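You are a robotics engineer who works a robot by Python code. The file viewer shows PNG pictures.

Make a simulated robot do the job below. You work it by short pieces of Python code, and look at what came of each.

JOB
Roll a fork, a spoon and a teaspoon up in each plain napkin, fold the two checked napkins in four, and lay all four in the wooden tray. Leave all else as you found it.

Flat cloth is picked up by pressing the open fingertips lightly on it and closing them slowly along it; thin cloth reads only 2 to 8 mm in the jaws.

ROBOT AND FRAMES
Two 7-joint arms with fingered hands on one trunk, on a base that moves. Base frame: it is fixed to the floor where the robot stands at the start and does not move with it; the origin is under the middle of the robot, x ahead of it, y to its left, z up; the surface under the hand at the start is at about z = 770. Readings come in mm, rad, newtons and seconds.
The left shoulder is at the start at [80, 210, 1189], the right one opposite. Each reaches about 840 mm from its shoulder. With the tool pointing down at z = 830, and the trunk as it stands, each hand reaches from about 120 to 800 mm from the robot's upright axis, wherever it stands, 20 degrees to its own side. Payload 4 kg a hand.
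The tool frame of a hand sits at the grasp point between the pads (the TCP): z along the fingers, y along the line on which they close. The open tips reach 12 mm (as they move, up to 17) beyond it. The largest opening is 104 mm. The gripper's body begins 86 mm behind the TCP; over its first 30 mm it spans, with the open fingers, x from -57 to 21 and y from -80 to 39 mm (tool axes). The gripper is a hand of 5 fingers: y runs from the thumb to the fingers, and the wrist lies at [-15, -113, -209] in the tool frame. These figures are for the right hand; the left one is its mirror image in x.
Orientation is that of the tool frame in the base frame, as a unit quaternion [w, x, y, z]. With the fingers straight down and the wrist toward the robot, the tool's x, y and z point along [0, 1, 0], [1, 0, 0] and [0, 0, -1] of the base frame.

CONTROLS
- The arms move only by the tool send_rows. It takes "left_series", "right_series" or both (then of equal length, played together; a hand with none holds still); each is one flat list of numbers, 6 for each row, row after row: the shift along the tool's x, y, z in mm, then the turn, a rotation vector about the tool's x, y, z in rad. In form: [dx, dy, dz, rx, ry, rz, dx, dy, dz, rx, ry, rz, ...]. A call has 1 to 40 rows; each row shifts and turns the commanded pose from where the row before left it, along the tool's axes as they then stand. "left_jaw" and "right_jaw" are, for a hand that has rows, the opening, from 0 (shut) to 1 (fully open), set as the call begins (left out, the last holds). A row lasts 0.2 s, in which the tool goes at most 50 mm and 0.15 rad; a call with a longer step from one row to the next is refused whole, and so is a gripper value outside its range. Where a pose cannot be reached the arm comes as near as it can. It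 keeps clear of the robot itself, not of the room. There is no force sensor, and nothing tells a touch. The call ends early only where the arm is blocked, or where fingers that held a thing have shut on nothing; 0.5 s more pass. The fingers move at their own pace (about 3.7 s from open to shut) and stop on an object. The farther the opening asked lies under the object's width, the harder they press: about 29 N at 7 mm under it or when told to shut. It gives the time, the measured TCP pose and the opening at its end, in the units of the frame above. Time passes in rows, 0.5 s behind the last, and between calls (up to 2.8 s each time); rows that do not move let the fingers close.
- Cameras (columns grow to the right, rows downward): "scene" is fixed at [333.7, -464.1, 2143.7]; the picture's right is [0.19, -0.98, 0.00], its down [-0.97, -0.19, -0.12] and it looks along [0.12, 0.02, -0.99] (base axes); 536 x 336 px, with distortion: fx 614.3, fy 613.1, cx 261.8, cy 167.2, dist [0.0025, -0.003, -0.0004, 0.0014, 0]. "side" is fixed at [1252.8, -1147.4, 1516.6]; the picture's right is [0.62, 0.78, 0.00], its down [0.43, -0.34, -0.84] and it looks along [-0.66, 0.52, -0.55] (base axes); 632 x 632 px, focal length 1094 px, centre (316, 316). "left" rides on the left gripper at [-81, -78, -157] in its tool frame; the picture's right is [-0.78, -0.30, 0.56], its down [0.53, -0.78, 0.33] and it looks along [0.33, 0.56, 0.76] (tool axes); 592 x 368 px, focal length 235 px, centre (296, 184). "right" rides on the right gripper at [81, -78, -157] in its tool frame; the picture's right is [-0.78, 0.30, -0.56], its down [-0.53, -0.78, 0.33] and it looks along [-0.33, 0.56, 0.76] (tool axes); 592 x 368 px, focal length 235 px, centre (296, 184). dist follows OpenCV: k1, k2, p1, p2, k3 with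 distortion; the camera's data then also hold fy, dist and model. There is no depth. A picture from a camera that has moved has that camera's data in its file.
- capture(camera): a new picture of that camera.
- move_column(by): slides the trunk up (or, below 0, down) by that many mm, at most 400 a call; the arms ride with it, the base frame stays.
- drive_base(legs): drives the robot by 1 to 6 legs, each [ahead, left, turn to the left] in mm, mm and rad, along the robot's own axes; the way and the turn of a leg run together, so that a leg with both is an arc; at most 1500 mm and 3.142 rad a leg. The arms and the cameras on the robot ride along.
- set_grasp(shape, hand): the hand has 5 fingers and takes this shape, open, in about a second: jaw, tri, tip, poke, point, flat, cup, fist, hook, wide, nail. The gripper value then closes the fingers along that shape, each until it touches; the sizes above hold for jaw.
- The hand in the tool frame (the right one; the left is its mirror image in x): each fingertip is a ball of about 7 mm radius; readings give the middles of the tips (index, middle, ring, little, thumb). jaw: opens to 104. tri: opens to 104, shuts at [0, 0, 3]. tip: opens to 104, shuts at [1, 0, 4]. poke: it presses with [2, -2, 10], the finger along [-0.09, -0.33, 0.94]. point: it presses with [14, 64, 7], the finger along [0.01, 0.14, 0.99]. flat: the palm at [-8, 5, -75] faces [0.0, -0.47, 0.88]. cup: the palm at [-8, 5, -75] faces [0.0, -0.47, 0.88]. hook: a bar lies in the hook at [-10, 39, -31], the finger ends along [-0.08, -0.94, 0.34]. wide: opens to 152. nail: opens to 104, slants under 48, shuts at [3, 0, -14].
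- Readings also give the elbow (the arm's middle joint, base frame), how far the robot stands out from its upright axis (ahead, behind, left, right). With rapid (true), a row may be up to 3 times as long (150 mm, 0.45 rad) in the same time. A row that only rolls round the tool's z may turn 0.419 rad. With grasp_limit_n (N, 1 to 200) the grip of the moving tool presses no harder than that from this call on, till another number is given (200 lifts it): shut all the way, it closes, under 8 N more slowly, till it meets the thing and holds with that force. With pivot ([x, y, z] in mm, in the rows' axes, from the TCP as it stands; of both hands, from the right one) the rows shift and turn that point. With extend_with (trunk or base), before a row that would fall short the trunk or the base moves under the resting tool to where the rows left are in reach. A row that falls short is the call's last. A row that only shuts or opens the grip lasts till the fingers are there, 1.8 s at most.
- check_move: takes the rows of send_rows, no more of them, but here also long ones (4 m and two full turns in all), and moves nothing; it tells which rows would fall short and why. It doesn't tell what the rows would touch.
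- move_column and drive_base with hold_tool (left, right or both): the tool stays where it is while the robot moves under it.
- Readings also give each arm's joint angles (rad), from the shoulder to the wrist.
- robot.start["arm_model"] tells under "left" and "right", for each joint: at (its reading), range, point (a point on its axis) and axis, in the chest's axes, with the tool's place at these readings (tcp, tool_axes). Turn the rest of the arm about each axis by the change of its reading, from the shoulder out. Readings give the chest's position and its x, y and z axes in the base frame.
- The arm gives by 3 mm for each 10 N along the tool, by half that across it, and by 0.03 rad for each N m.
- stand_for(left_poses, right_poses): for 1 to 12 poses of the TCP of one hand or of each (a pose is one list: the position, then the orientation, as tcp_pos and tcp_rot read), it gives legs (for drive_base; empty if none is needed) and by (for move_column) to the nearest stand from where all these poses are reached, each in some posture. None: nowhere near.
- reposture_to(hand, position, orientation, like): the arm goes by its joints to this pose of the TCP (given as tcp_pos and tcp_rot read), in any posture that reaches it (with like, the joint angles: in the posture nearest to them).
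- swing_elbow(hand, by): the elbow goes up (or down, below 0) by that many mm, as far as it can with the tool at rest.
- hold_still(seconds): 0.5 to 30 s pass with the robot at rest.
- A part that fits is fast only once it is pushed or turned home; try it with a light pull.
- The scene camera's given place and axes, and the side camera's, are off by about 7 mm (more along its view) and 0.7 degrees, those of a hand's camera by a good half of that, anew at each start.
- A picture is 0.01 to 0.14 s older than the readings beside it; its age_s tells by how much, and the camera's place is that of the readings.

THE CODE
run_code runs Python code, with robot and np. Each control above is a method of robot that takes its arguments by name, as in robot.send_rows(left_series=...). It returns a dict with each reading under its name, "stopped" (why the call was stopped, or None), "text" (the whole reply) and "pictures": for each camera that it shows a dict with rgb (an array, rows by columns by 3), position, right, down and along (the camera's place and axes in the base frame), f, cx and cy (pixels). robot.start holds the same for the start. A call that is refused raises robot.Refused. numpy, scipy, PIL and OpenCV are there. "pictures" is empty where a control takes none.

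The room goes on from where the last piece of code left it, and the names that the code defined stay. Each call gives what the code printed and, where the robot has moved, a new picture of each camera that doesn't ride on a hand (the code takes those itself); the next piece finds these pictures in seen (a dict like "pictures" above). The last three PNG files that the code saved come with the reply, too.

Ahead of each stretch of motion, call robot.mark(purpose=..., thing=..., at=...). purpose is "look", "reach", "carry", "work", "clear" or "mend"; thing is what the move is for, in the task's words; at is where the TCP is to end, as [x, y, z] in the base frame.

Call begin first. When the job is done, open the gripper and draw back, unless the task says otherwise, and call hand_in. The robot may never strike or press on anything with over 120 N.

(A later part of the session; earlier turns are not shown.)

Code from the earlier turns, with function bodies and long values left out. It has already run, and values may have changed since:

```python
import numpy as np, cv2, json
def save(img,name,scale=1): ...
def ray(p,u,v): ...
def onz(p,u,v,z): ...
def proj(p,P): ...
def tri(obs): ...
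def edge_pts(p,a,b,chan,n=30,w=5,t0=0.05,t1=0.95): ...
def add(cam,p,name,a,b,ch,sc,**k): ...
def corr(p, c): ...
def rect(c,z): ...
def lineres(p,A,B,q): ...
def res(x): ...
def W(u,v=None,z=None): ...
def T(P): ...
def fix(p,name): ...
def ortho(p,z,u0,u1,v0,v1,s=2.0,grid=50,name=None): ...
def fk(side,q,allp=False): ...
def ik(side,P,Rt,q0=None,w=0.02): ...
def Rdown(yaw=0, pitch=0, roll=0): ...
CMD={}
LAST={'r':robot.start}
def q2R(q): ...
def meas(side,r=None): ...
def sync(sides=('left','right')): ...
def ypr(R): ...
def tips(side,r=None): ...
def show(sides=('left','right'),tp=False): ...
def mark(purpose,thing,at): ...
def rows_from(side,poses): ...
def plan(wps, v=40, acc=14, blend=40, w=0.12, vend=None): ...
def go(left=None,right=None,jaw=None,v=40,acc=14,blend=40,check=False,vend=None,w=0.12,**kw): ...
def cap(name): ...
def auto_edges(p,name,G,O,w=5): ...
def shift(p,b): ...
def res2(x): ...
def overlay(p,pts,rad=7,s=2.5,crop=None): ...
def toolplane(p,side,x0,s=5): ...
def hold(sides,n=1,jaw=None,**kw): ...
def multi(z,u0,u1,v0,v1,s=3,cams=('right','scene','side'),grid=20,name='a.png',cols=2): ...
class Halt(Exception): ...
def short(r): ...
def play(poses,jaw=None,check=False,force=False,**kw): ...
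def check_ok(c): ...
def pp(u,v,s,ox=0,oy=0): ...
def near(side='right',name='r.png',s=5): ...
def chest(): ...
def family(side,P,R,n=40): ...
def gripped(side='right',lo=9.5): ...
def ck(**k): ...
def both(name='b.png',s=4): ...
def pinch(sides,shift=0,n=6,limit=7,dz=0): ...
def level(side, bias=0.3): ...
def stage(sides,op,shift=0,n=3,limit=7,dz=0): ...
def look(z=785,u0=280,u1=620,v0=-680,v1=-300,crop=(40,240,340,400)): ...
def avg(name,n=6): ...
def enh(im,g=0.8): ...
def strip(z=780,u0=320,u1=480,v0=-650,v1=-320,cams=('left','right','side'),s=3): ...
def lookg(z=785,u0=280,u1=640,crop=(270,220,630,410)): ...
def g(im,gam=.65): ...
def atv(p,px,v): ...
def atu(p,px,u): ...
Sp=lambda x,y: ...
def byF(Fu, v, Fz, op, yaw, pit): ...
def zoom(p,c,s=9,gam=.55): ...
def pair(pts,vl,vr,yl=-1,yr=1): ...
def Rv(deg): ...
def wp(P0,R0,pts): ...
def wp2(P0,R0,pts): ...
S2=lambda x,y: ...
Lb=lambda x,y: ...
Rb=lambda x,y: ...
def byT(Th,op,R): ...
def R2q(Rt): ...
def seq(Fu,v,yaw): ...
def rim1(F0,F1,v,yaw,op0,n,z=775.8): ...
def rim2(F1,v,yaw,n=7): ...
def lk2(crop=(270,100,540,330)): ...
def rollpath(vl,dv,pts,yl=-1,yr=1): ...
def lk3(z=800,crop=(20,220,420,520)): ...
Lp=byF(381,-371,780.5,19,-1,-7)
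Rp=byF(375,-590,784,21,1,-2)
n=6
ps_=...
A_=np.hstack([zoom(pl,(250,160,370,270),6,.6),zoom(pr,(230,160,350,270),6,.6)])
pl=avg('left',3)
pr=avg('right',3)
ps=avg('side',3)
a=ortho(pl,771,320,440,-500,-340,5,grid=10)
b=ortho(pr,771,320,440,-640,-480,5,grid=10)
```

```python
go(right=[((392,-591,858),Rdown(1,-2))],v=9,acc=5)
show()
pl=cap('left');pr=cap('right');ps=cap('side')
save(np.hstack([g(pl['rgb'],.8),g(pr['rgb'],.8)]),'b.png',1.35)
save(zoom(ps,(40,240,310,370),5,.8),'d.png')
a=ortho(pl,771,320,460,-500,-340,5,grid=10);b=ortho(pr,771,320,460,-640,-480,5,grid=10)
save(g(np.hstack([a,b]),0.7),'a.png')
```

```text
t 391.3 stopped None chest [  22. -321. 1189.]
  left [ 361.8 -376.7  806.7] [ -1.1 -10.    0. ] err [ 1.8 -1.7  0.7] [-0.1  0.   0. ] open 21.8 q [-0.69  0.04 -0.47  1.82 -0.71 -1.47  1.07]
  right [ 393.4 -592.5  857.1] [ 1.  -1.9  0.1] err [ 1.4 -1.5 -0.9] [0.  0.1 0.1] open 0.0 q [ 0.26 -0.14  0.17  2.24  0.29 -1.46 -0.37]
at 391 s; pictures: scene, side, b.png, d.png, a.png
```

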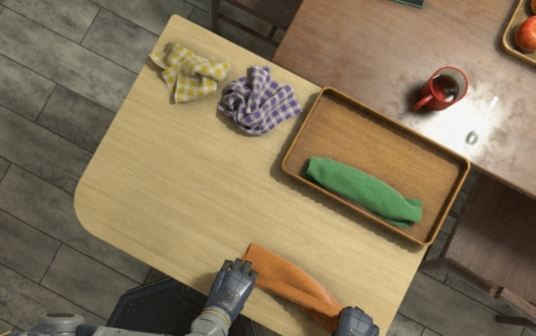

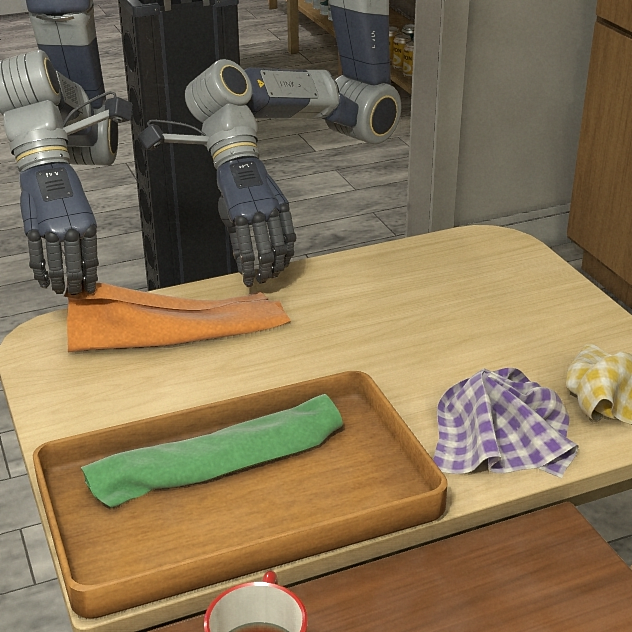

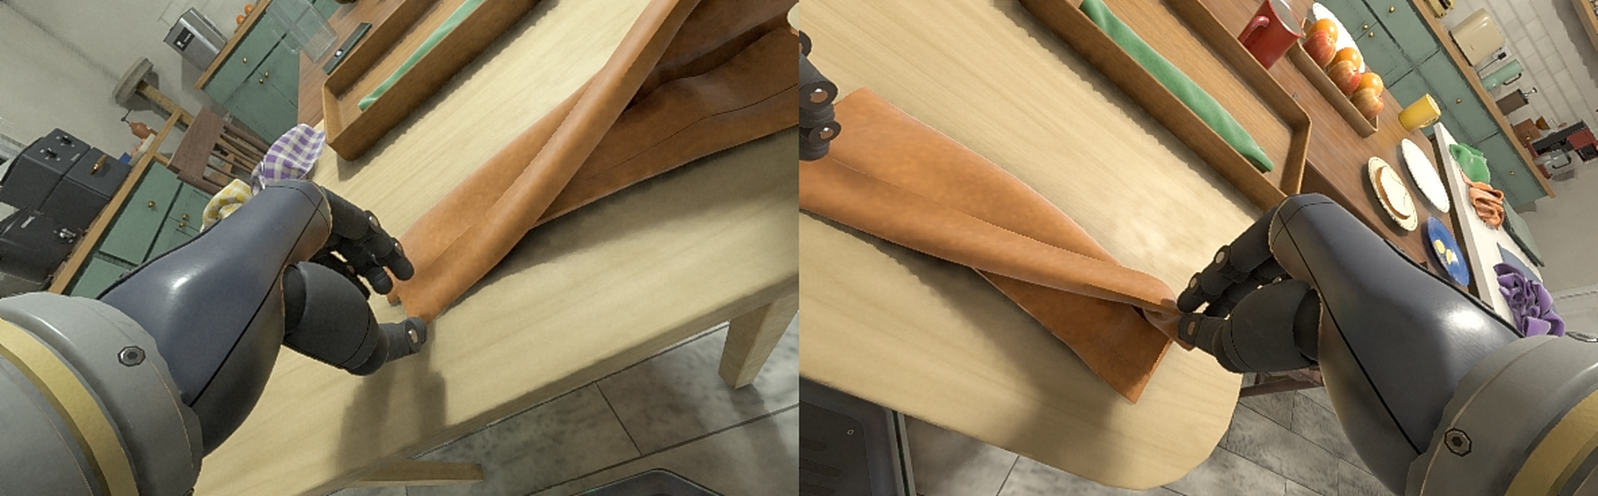

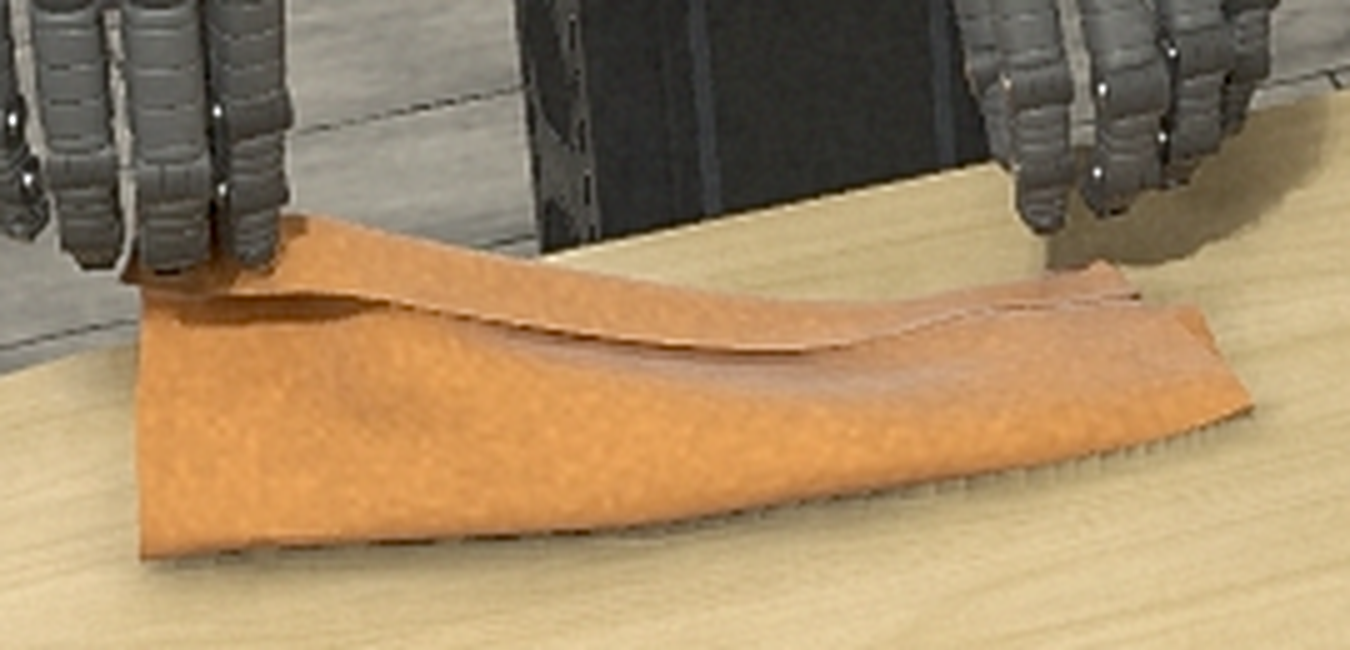

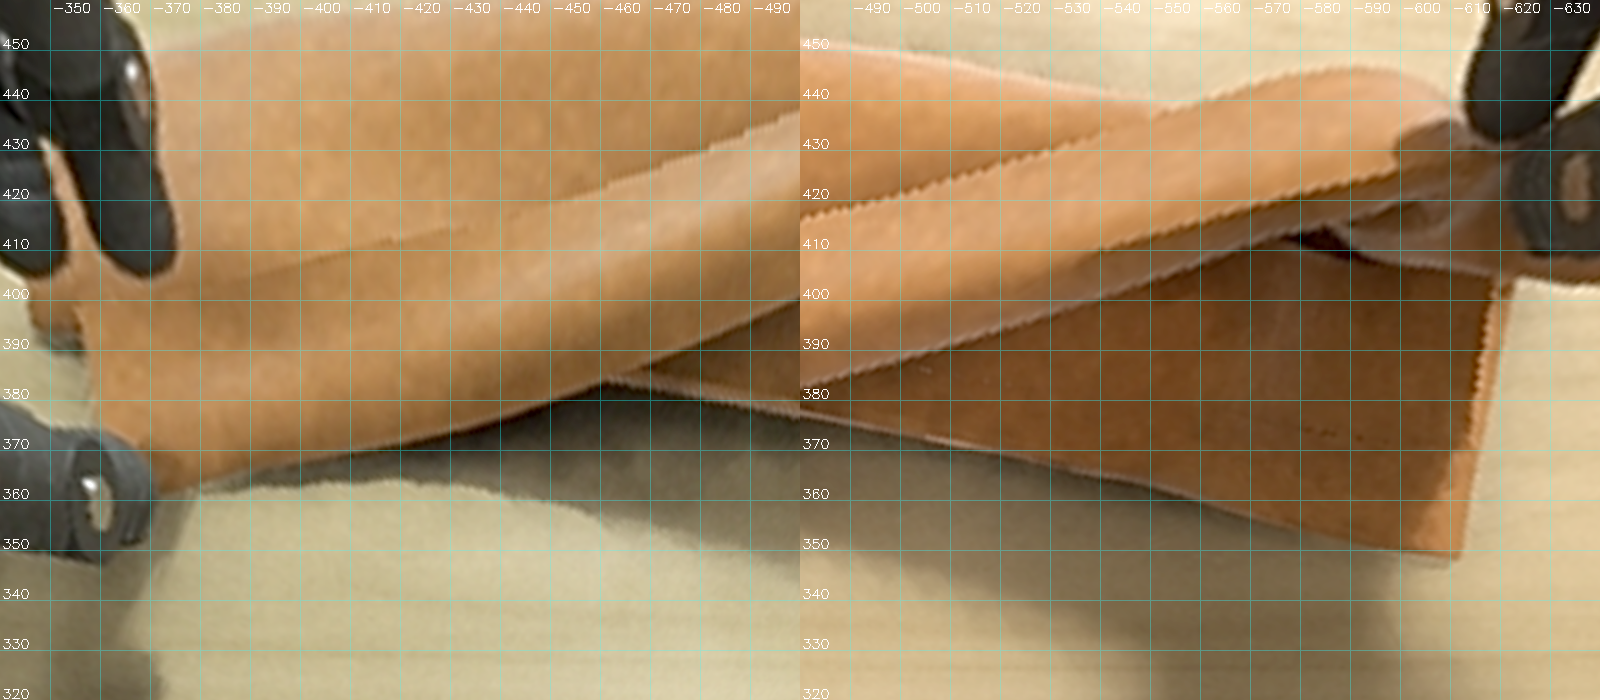

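```python
mark('work','orange napkin: wrap the outer flap snug',(322,-600,792))
pts=[((365,-594,849),Rdown(3,-6)),((338,-598,826),Rdown(5,-11)),((322,-601,794),Rdown(6,-15))]
print(ck(right=pts,v=14,acc=6,blend=15))
go(right=pts,v=14,acc=6,blend=15)
show()
pl=cap('left');pr=cap('right');ps=cap('side')
save(np.hstack([g(pl['rgb'],.8),g(pr['rgb'],.8)]),'b.png',1.35)
save(zoom(ps,(30,240,310,370),5,.8),'d.png')
a=ortho(pl,779,300,460,-500,-340,5,grid=10);b=ortho(pr,779,300,460,-640,-480,5,grid=10)
save(g(np.hstack([a,b]),0.7),'a.png')
```

```text
(9, ['every row is in reach'])
t 393.3 stopped None chest [  21. -321. 1190.]
  left [ 361.3 -376.6  806.9] [ -1.1 -10.   -0.1] err [ 1.3 -1.6  0.9] [-0.1  0.  -0.1] open 21.8 q [-0.69  0.04 -0.47  1.82 -0.71 -1.47  1.07]
  right [ 322.2 -602.   793.2] [  6.  -14.7   0.2] err [ 0.2 -1.  -0.8] [0.  0.3 0.2] open 0.0 q [ 0.28 -0.67  0.39  2.14  0.96 -0.88 -0.99]
at 393 s; pictures: scene, side, b.png, d.png, a.png
```

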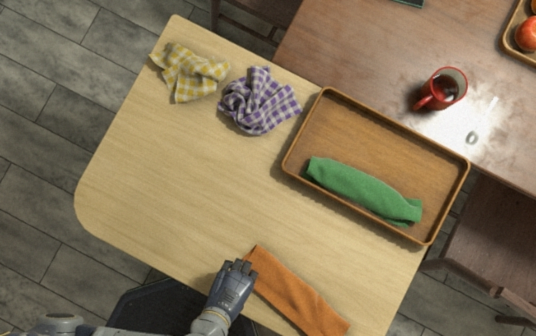

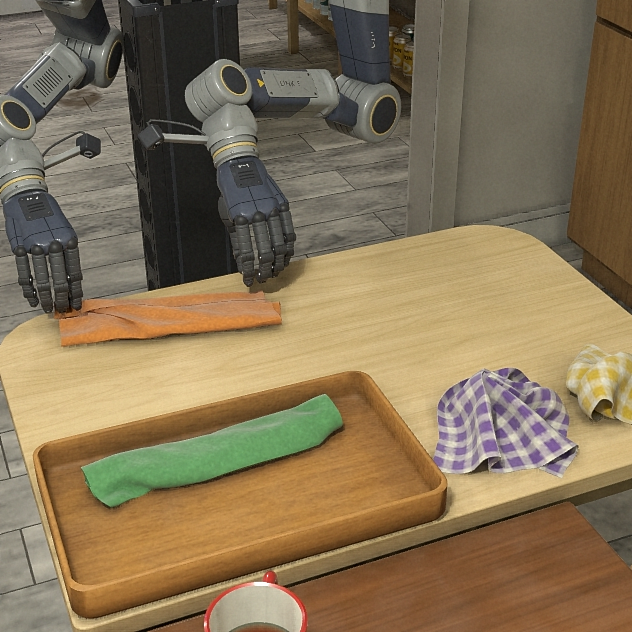

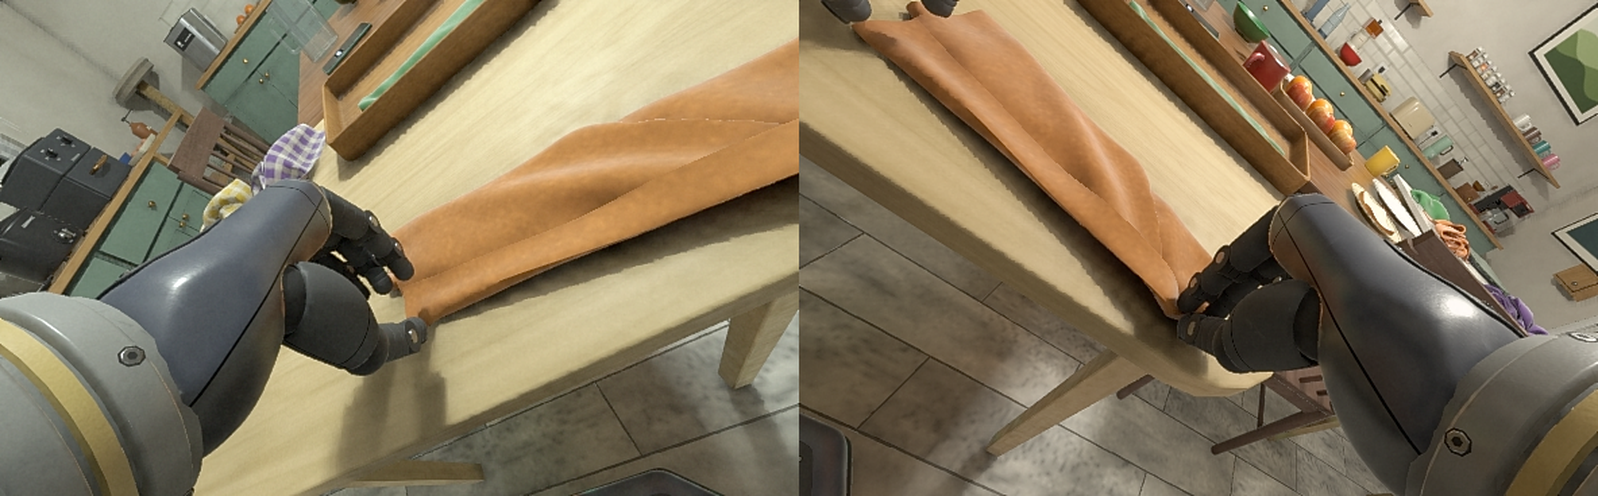

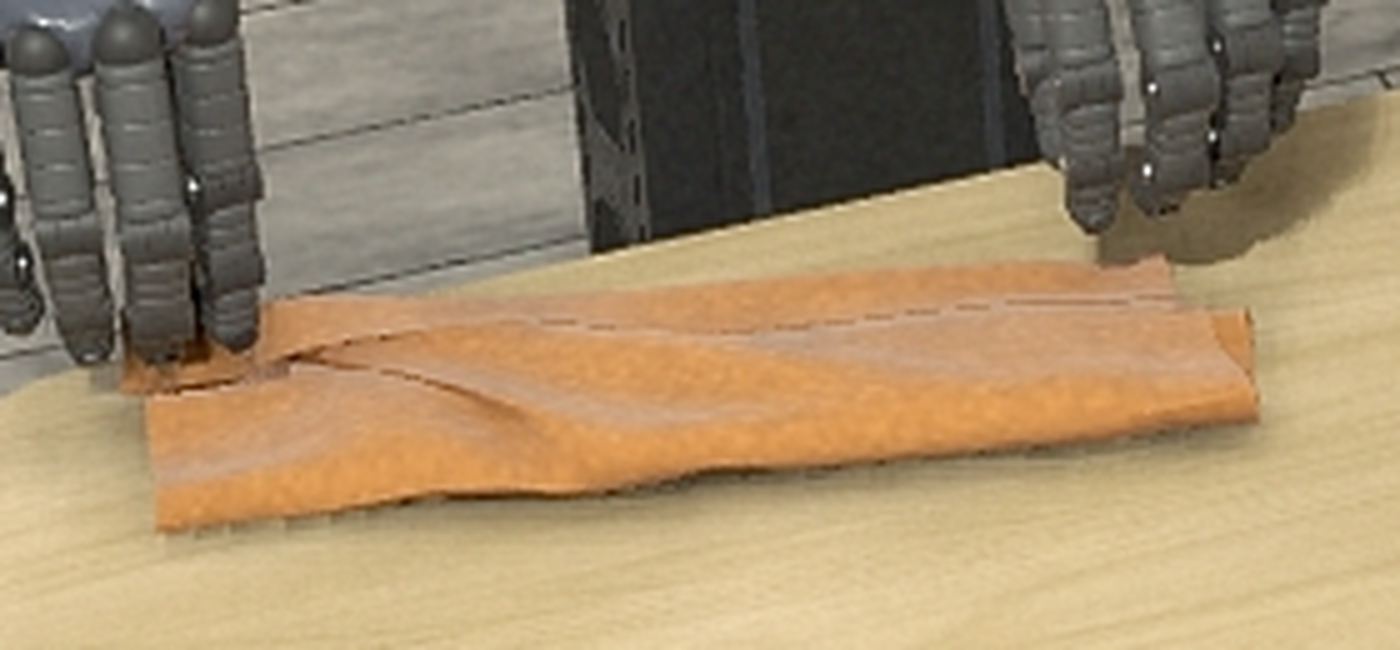

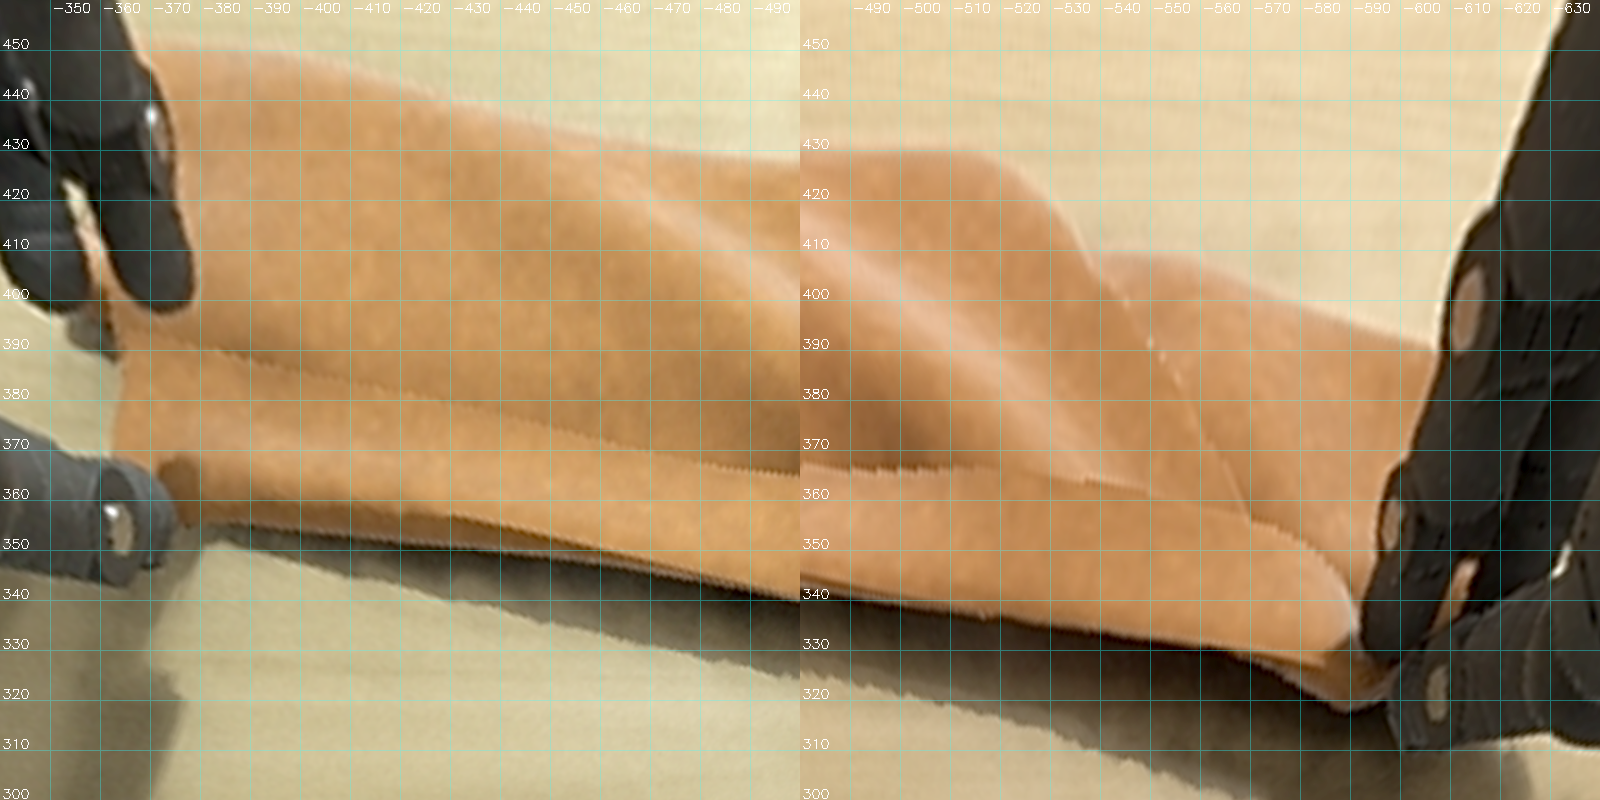

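```python
go(right=[((321,-591,788),Rdown(6,-15))],v=7,acc=5)
mark('clear','orange napkin',(330,-590,840))
play({'right':[(CMD['right'][0]+np.array([du,0,dz]),CMD['right'][1]) for du,dz in ((-1,1),(-3,4),(-4,12),(-2,26),(4,42))]},jaw={'right':30},grasp_limit_n=200)
show()
pl=cap('left');pr=cap('right');ps=cap('side')
save(np.hstack([g(pl['rgb'],.8),g(pr['rgb'],.8)]),'b.png',1.35)
save(zoom(ps,(30,240,310,370),5,.8),'d.png')
pc=avg('scene',8)
ortho(pc,795,610,850,-340,80,3.4,name='a.png',grid=20)
```

```text
t 396.0 stopped None chest [  21. -321. 1189.]
  left [ 361.8 -377.1  806.5] [ -1.1 -10.1  -0. ] err [ 1.8 -2.1  0.5] [-0.1 -0.1  0. ] open 21.8 q [-0.69  0.04 -0.47  1.82 -0.71 -1.47  1.07]
  right [ 326.1 -592.2  829.4] [  5.9 -15.1   0.3] err [ 1.1 -1.2 -0.6] [-0.1 -0.1  0.3] open 30.6 q [ 0.26 -0.68  0.39  2.26  0.89 -0.93 -0.86]
at 396 s; pictures: scene, side, b.png, d.png, a.png
```

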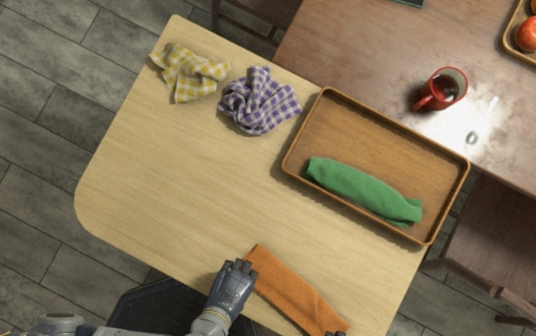

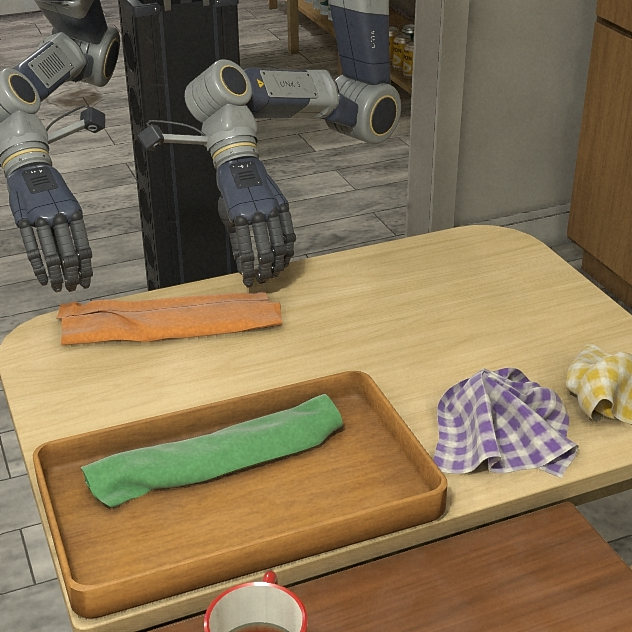

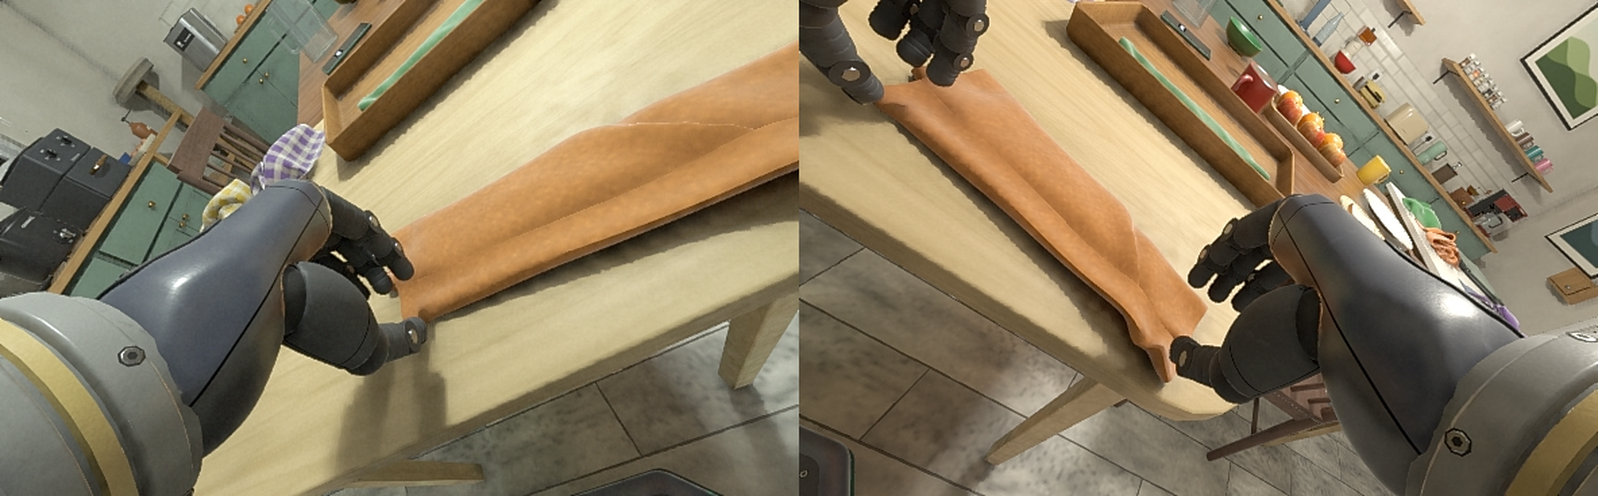

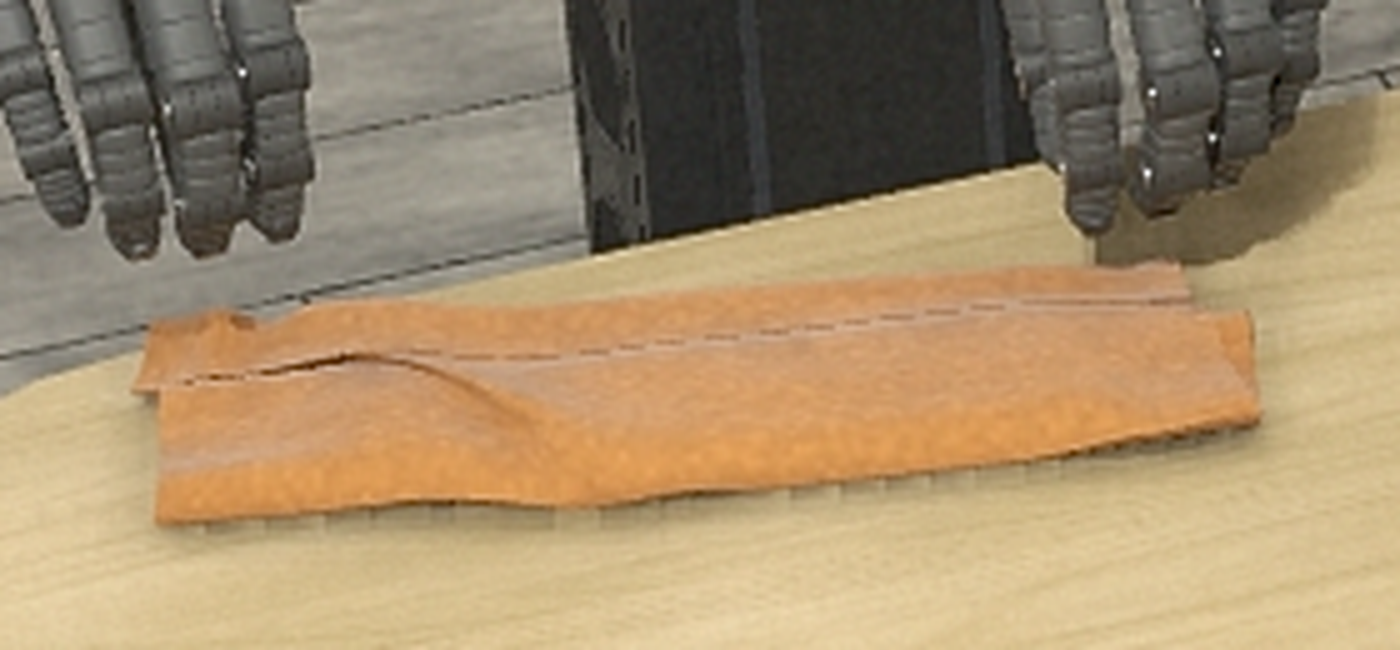

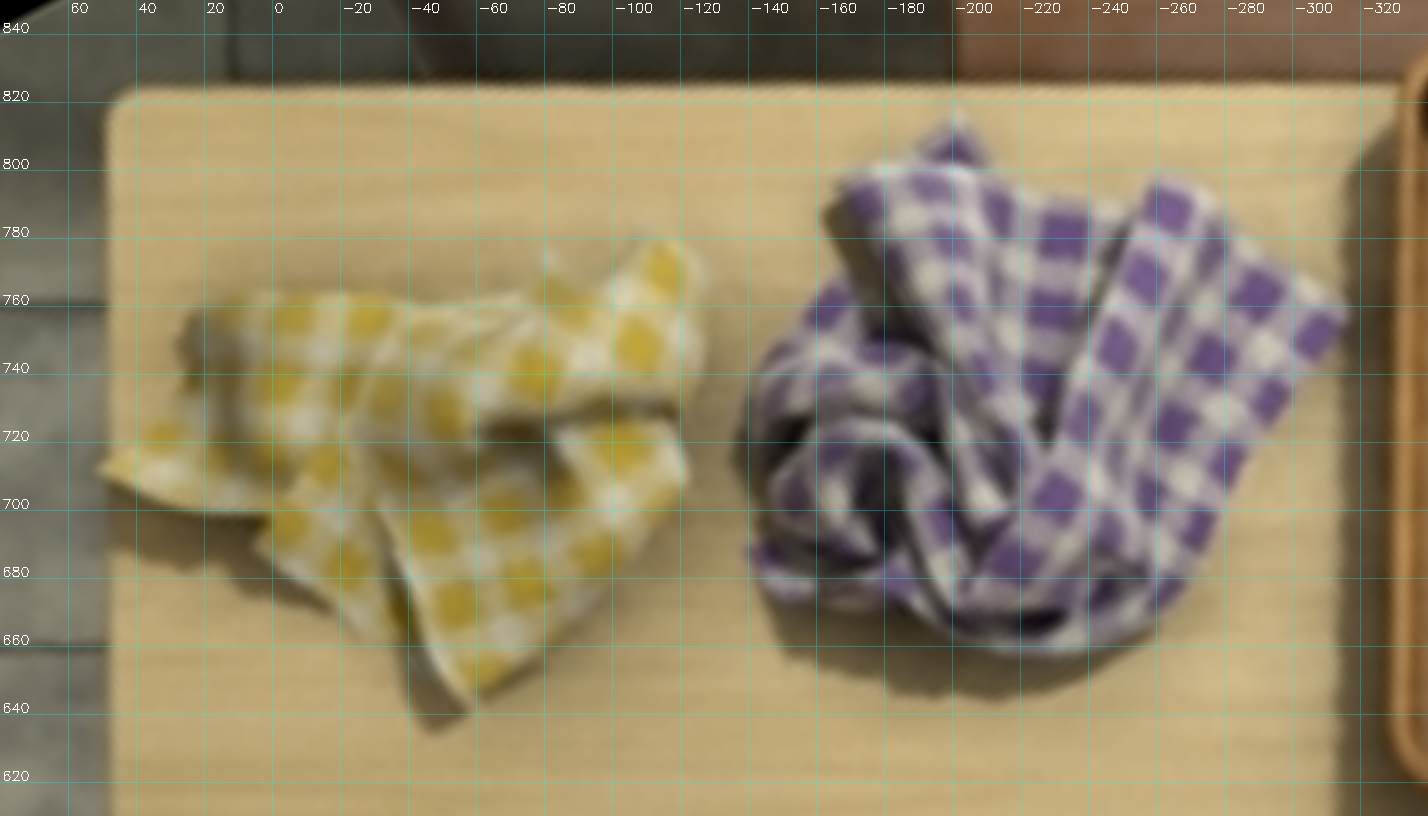

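```python
ps=avg('side',8)
save(zoom(ps,(425,335,632,490),7,.9),'d.png')
pl=avg('left',4)
save(zoom(pl,(130,80,260,190),9,.8),'b.png')
print(robot.start['arm_model']['left'])
print(LAST['r']['stands out'],LAST['r']['trunk travel left (down, up)'],LAST['r']['robot x, y, heading'])
```

```text
{'at': [-1.28805, 0.68225, 0.56374, 1.76662, -0.76934, -1.71845, 0.366], 'range': [[-1.8675, 1.8675], [-1.15192, 2.16421], [-2.56563, 2.56563], [0.03491, 2.56563], [-2.86234, 2.86234], [-2.00713, 2.00713], [-3.00197, 3.00197]], 'point': [[78.1, 211.9, 69.9], [78.2, 211.8, -0.1], [94.2, 157.2, -69.8], [117.5, 39.4, -243.3], [173.5, 19.3, -165.3], [305.6, -52.8, -27.6], [347.8, -52.8, -83.4]], 'axis': [[-0.0015, 0.0015, 1.0], [-0.9603, -0.279, -0.001], [-0.1771, 0.6067, 0.775], [-0.6965, -0.6336, 0.3368], [-0.6476, 0.353, -0.6753], [-0.2854, -0.9341, -0.2145], [-0.6035, 0.0013, 0.7974]], 'slides': [False, False, False, False, False, False, False], 'tcp': [419.5, -68.1, -236.5], 'tool_axes': [[0.0, 1.0, -0.0016], [1.0, 0.0, 0.0021], [0.0021, -0.0016, -1.0]]}
[390.0, 270.0, 300.0, 360.0] [-564.0, 276.0] [-68.8, -313.9, -0.275]
at 396 s; pictures: d.png, b.png
```

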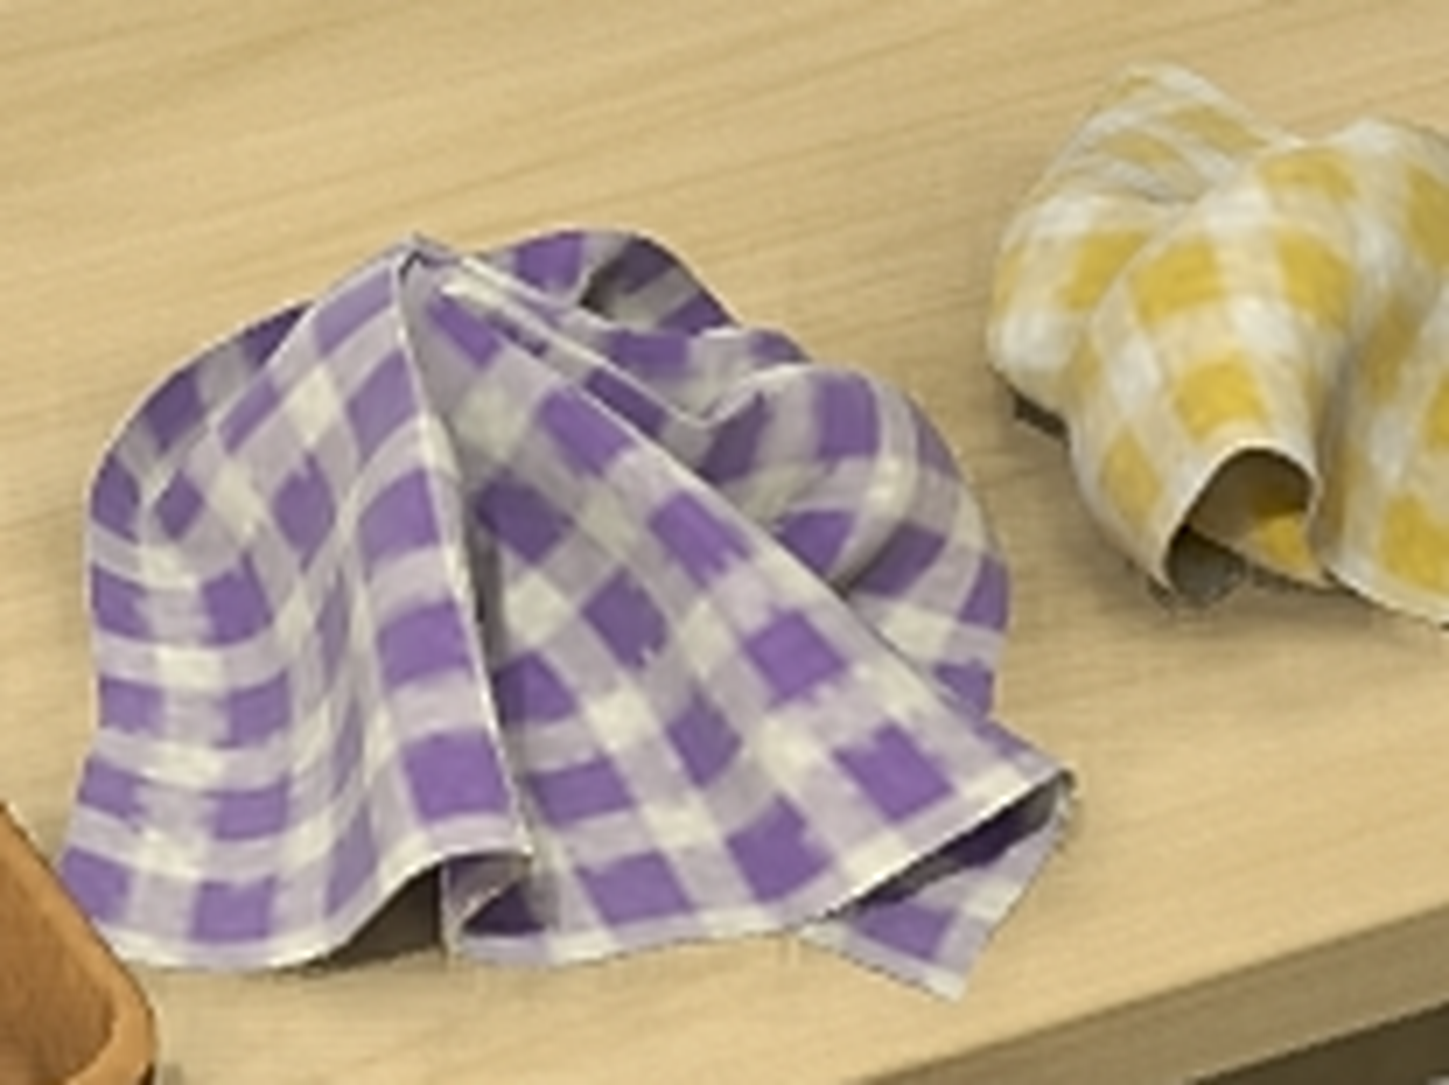

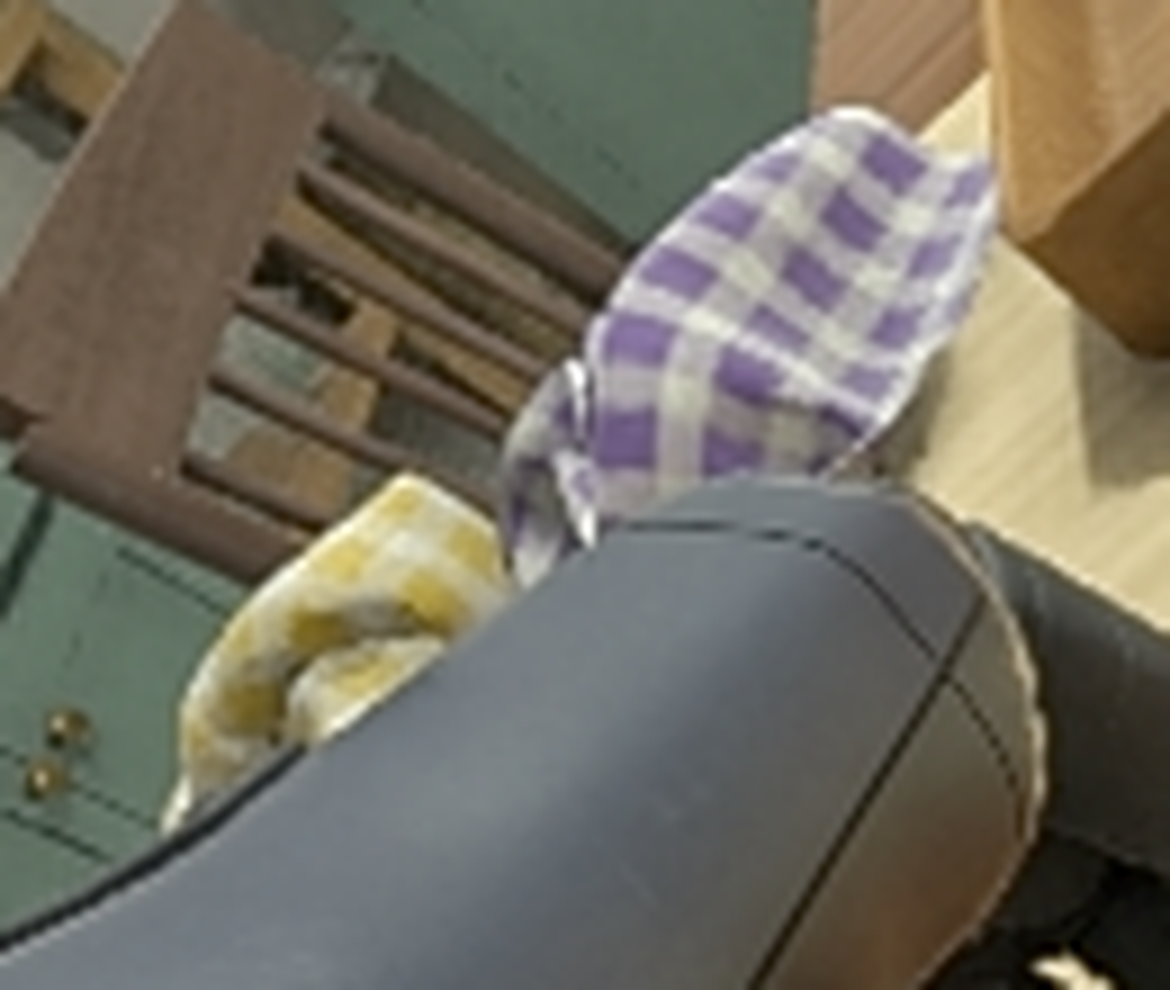

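```python
mark('reach','yellow checked napkin, free corner',(700,30,800))
w=dict(left=[((385,-350,860),Rdown(-1,-10)),((660,25,875),Rdown(0,-20))])
print(ck(**w,v=45))
go(**w,v=45,jaw={'left':34},grasp_limit_n=200)
show()
pl=avg('left',5);pc=avg('scene',8);ps=avg('side',5)
save(pl['rgb'],'b.png',2.6)
save(g(ortho(pl,795,610,830,-330,80,3.4,grid=20),.8),'a.png')
```

```text
(14, ['every row is in reach'])
t 399.8 stopped None chest [  22. -320. 1190.]
  left [660.   23.7 875.5] [  0.2 -20.   -0.2] err [ 0.  -1.3  0.5] [ 0.2  0.  -0.2] open 30.8 q [ 0.22  0.53  0.2   1.38  0.34 -0.99 -0.51]
  right [ 326.4 -591.4  829.3] [  5.9 -15.1   0.3] err [ 1.4 -0.4 -0.7] [-0.1 -0.1  0.3] open 30.6 q [ 0.26 -0.68  0.39  2.26  0.89 -0.93 -0.86]
at 400 s; pictures: scene, side, b.png, a.png
```

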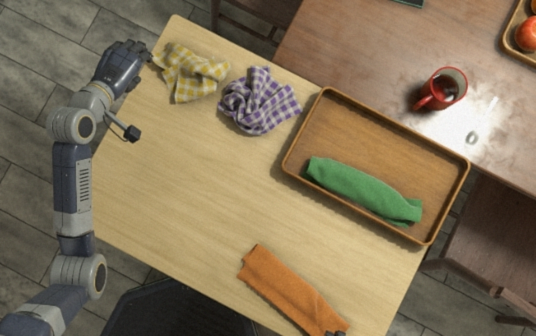

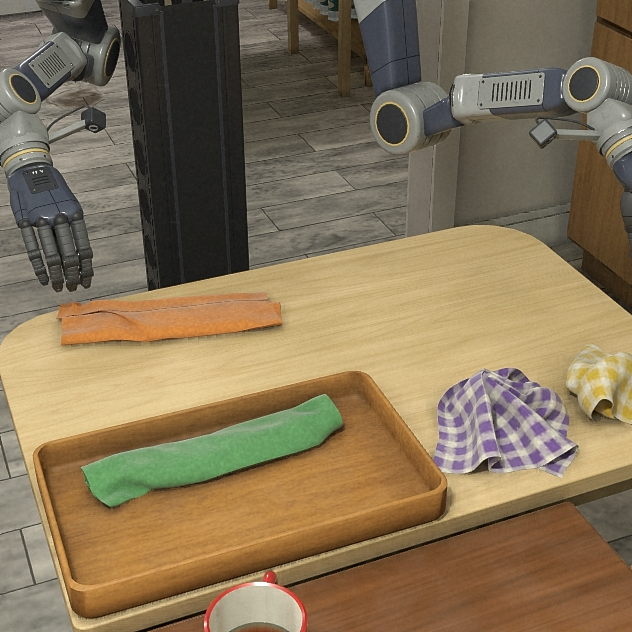

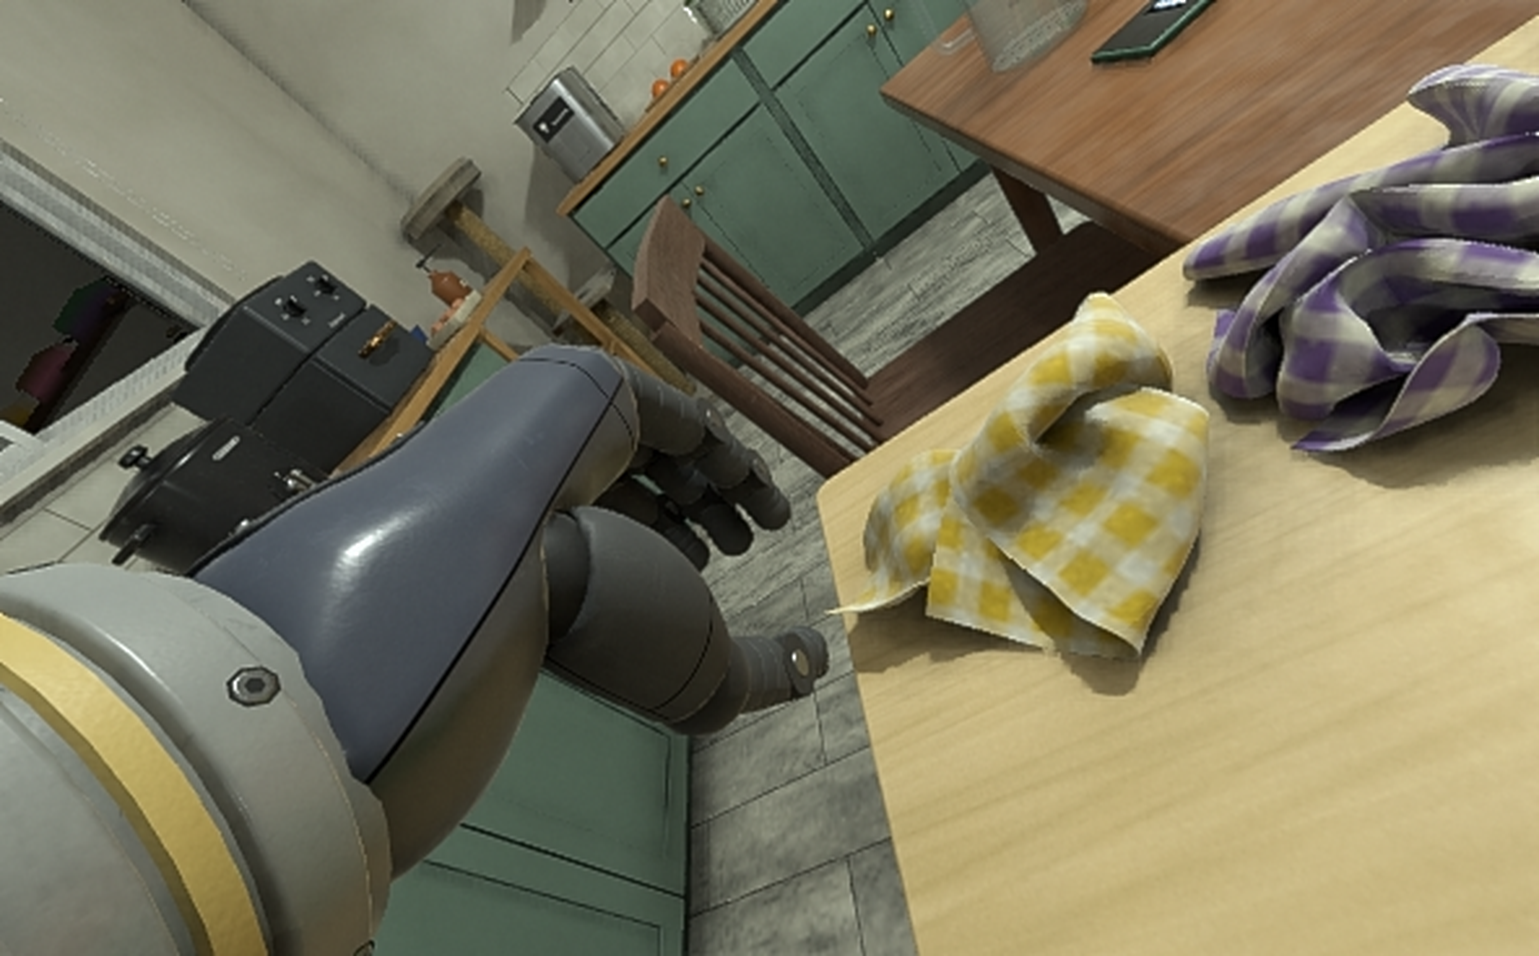

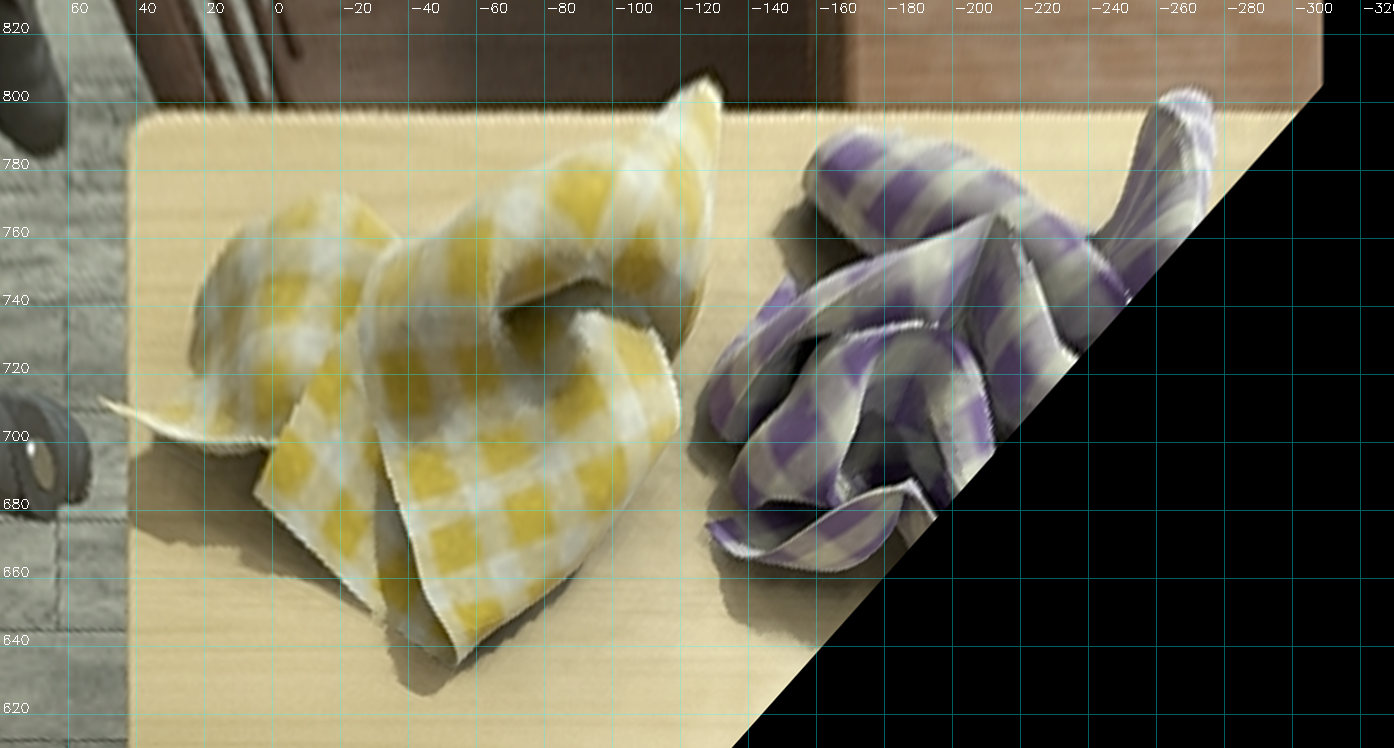

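```python
Rg=Rdown(-18,-22);Pg=np.array([711.5,35.5,790.0])
pre=Pg-Rg[:,2]*27
print(pre,ck(left=[(pre,Rg),(Pg,Rg)],v=25))
go(left=[(pre,Rg)],v=25,acc=10,jaw={'left':22})
show(['left'],tp=True)
pl2=avg('left',4)
im=zoom(pl2,(250,160,400,300),8,.7)
def dots(im,p,c,s,pts,col=(255,0,0)):
    im=np.ascontiguousarray(im)
    for P in pts:
        q=proj(p,W(P)[None])[0];cv2.circle(im,(int((q[0]-c[0]+.5)*s),int((q[1]-c[1]+.5)*s)),5,col,2)
    return im
im=dots(im,pl2,(250,160),8,[(712,51,795),(701,25,795),(727,30,773)])
im=dots(im,pl2,(250,160),8,[Pg+3*Rg[:,2]],(0,0,255))
save(im,'b.png')
```

```text
[701.881  38.626 815.034] (6, ['every row is in reach'])
t 401.2 stopped None chest [  22. -320. 1190.]
  left [702.5  37.1 815.6] [-17.9 -22.   -0.2] err [ 0.6 -1.5  0.6] [ 0.1  0.  -0.2] open 21.7 q [ 0.37  0.73  0.19  0.83  0.77 -0.95 -1.15]
    tool tips [[-6.5, 18.4, 4.0], [11.0, 18.0, 3.0], [27.7, 18.8, -0.1], [42.6, 20.4, -12.4], [0.3, -18.8, 2.9]]
    tips [[718.1, 25.2, 818.8], [722.8, 42.1, 819.5], [727.6, 58.2, 822.6], [729.2, 73.3, 834.6], [687.0, 42.4, 805.9]]
at 401 s; pictures: scene, side, b.png
```

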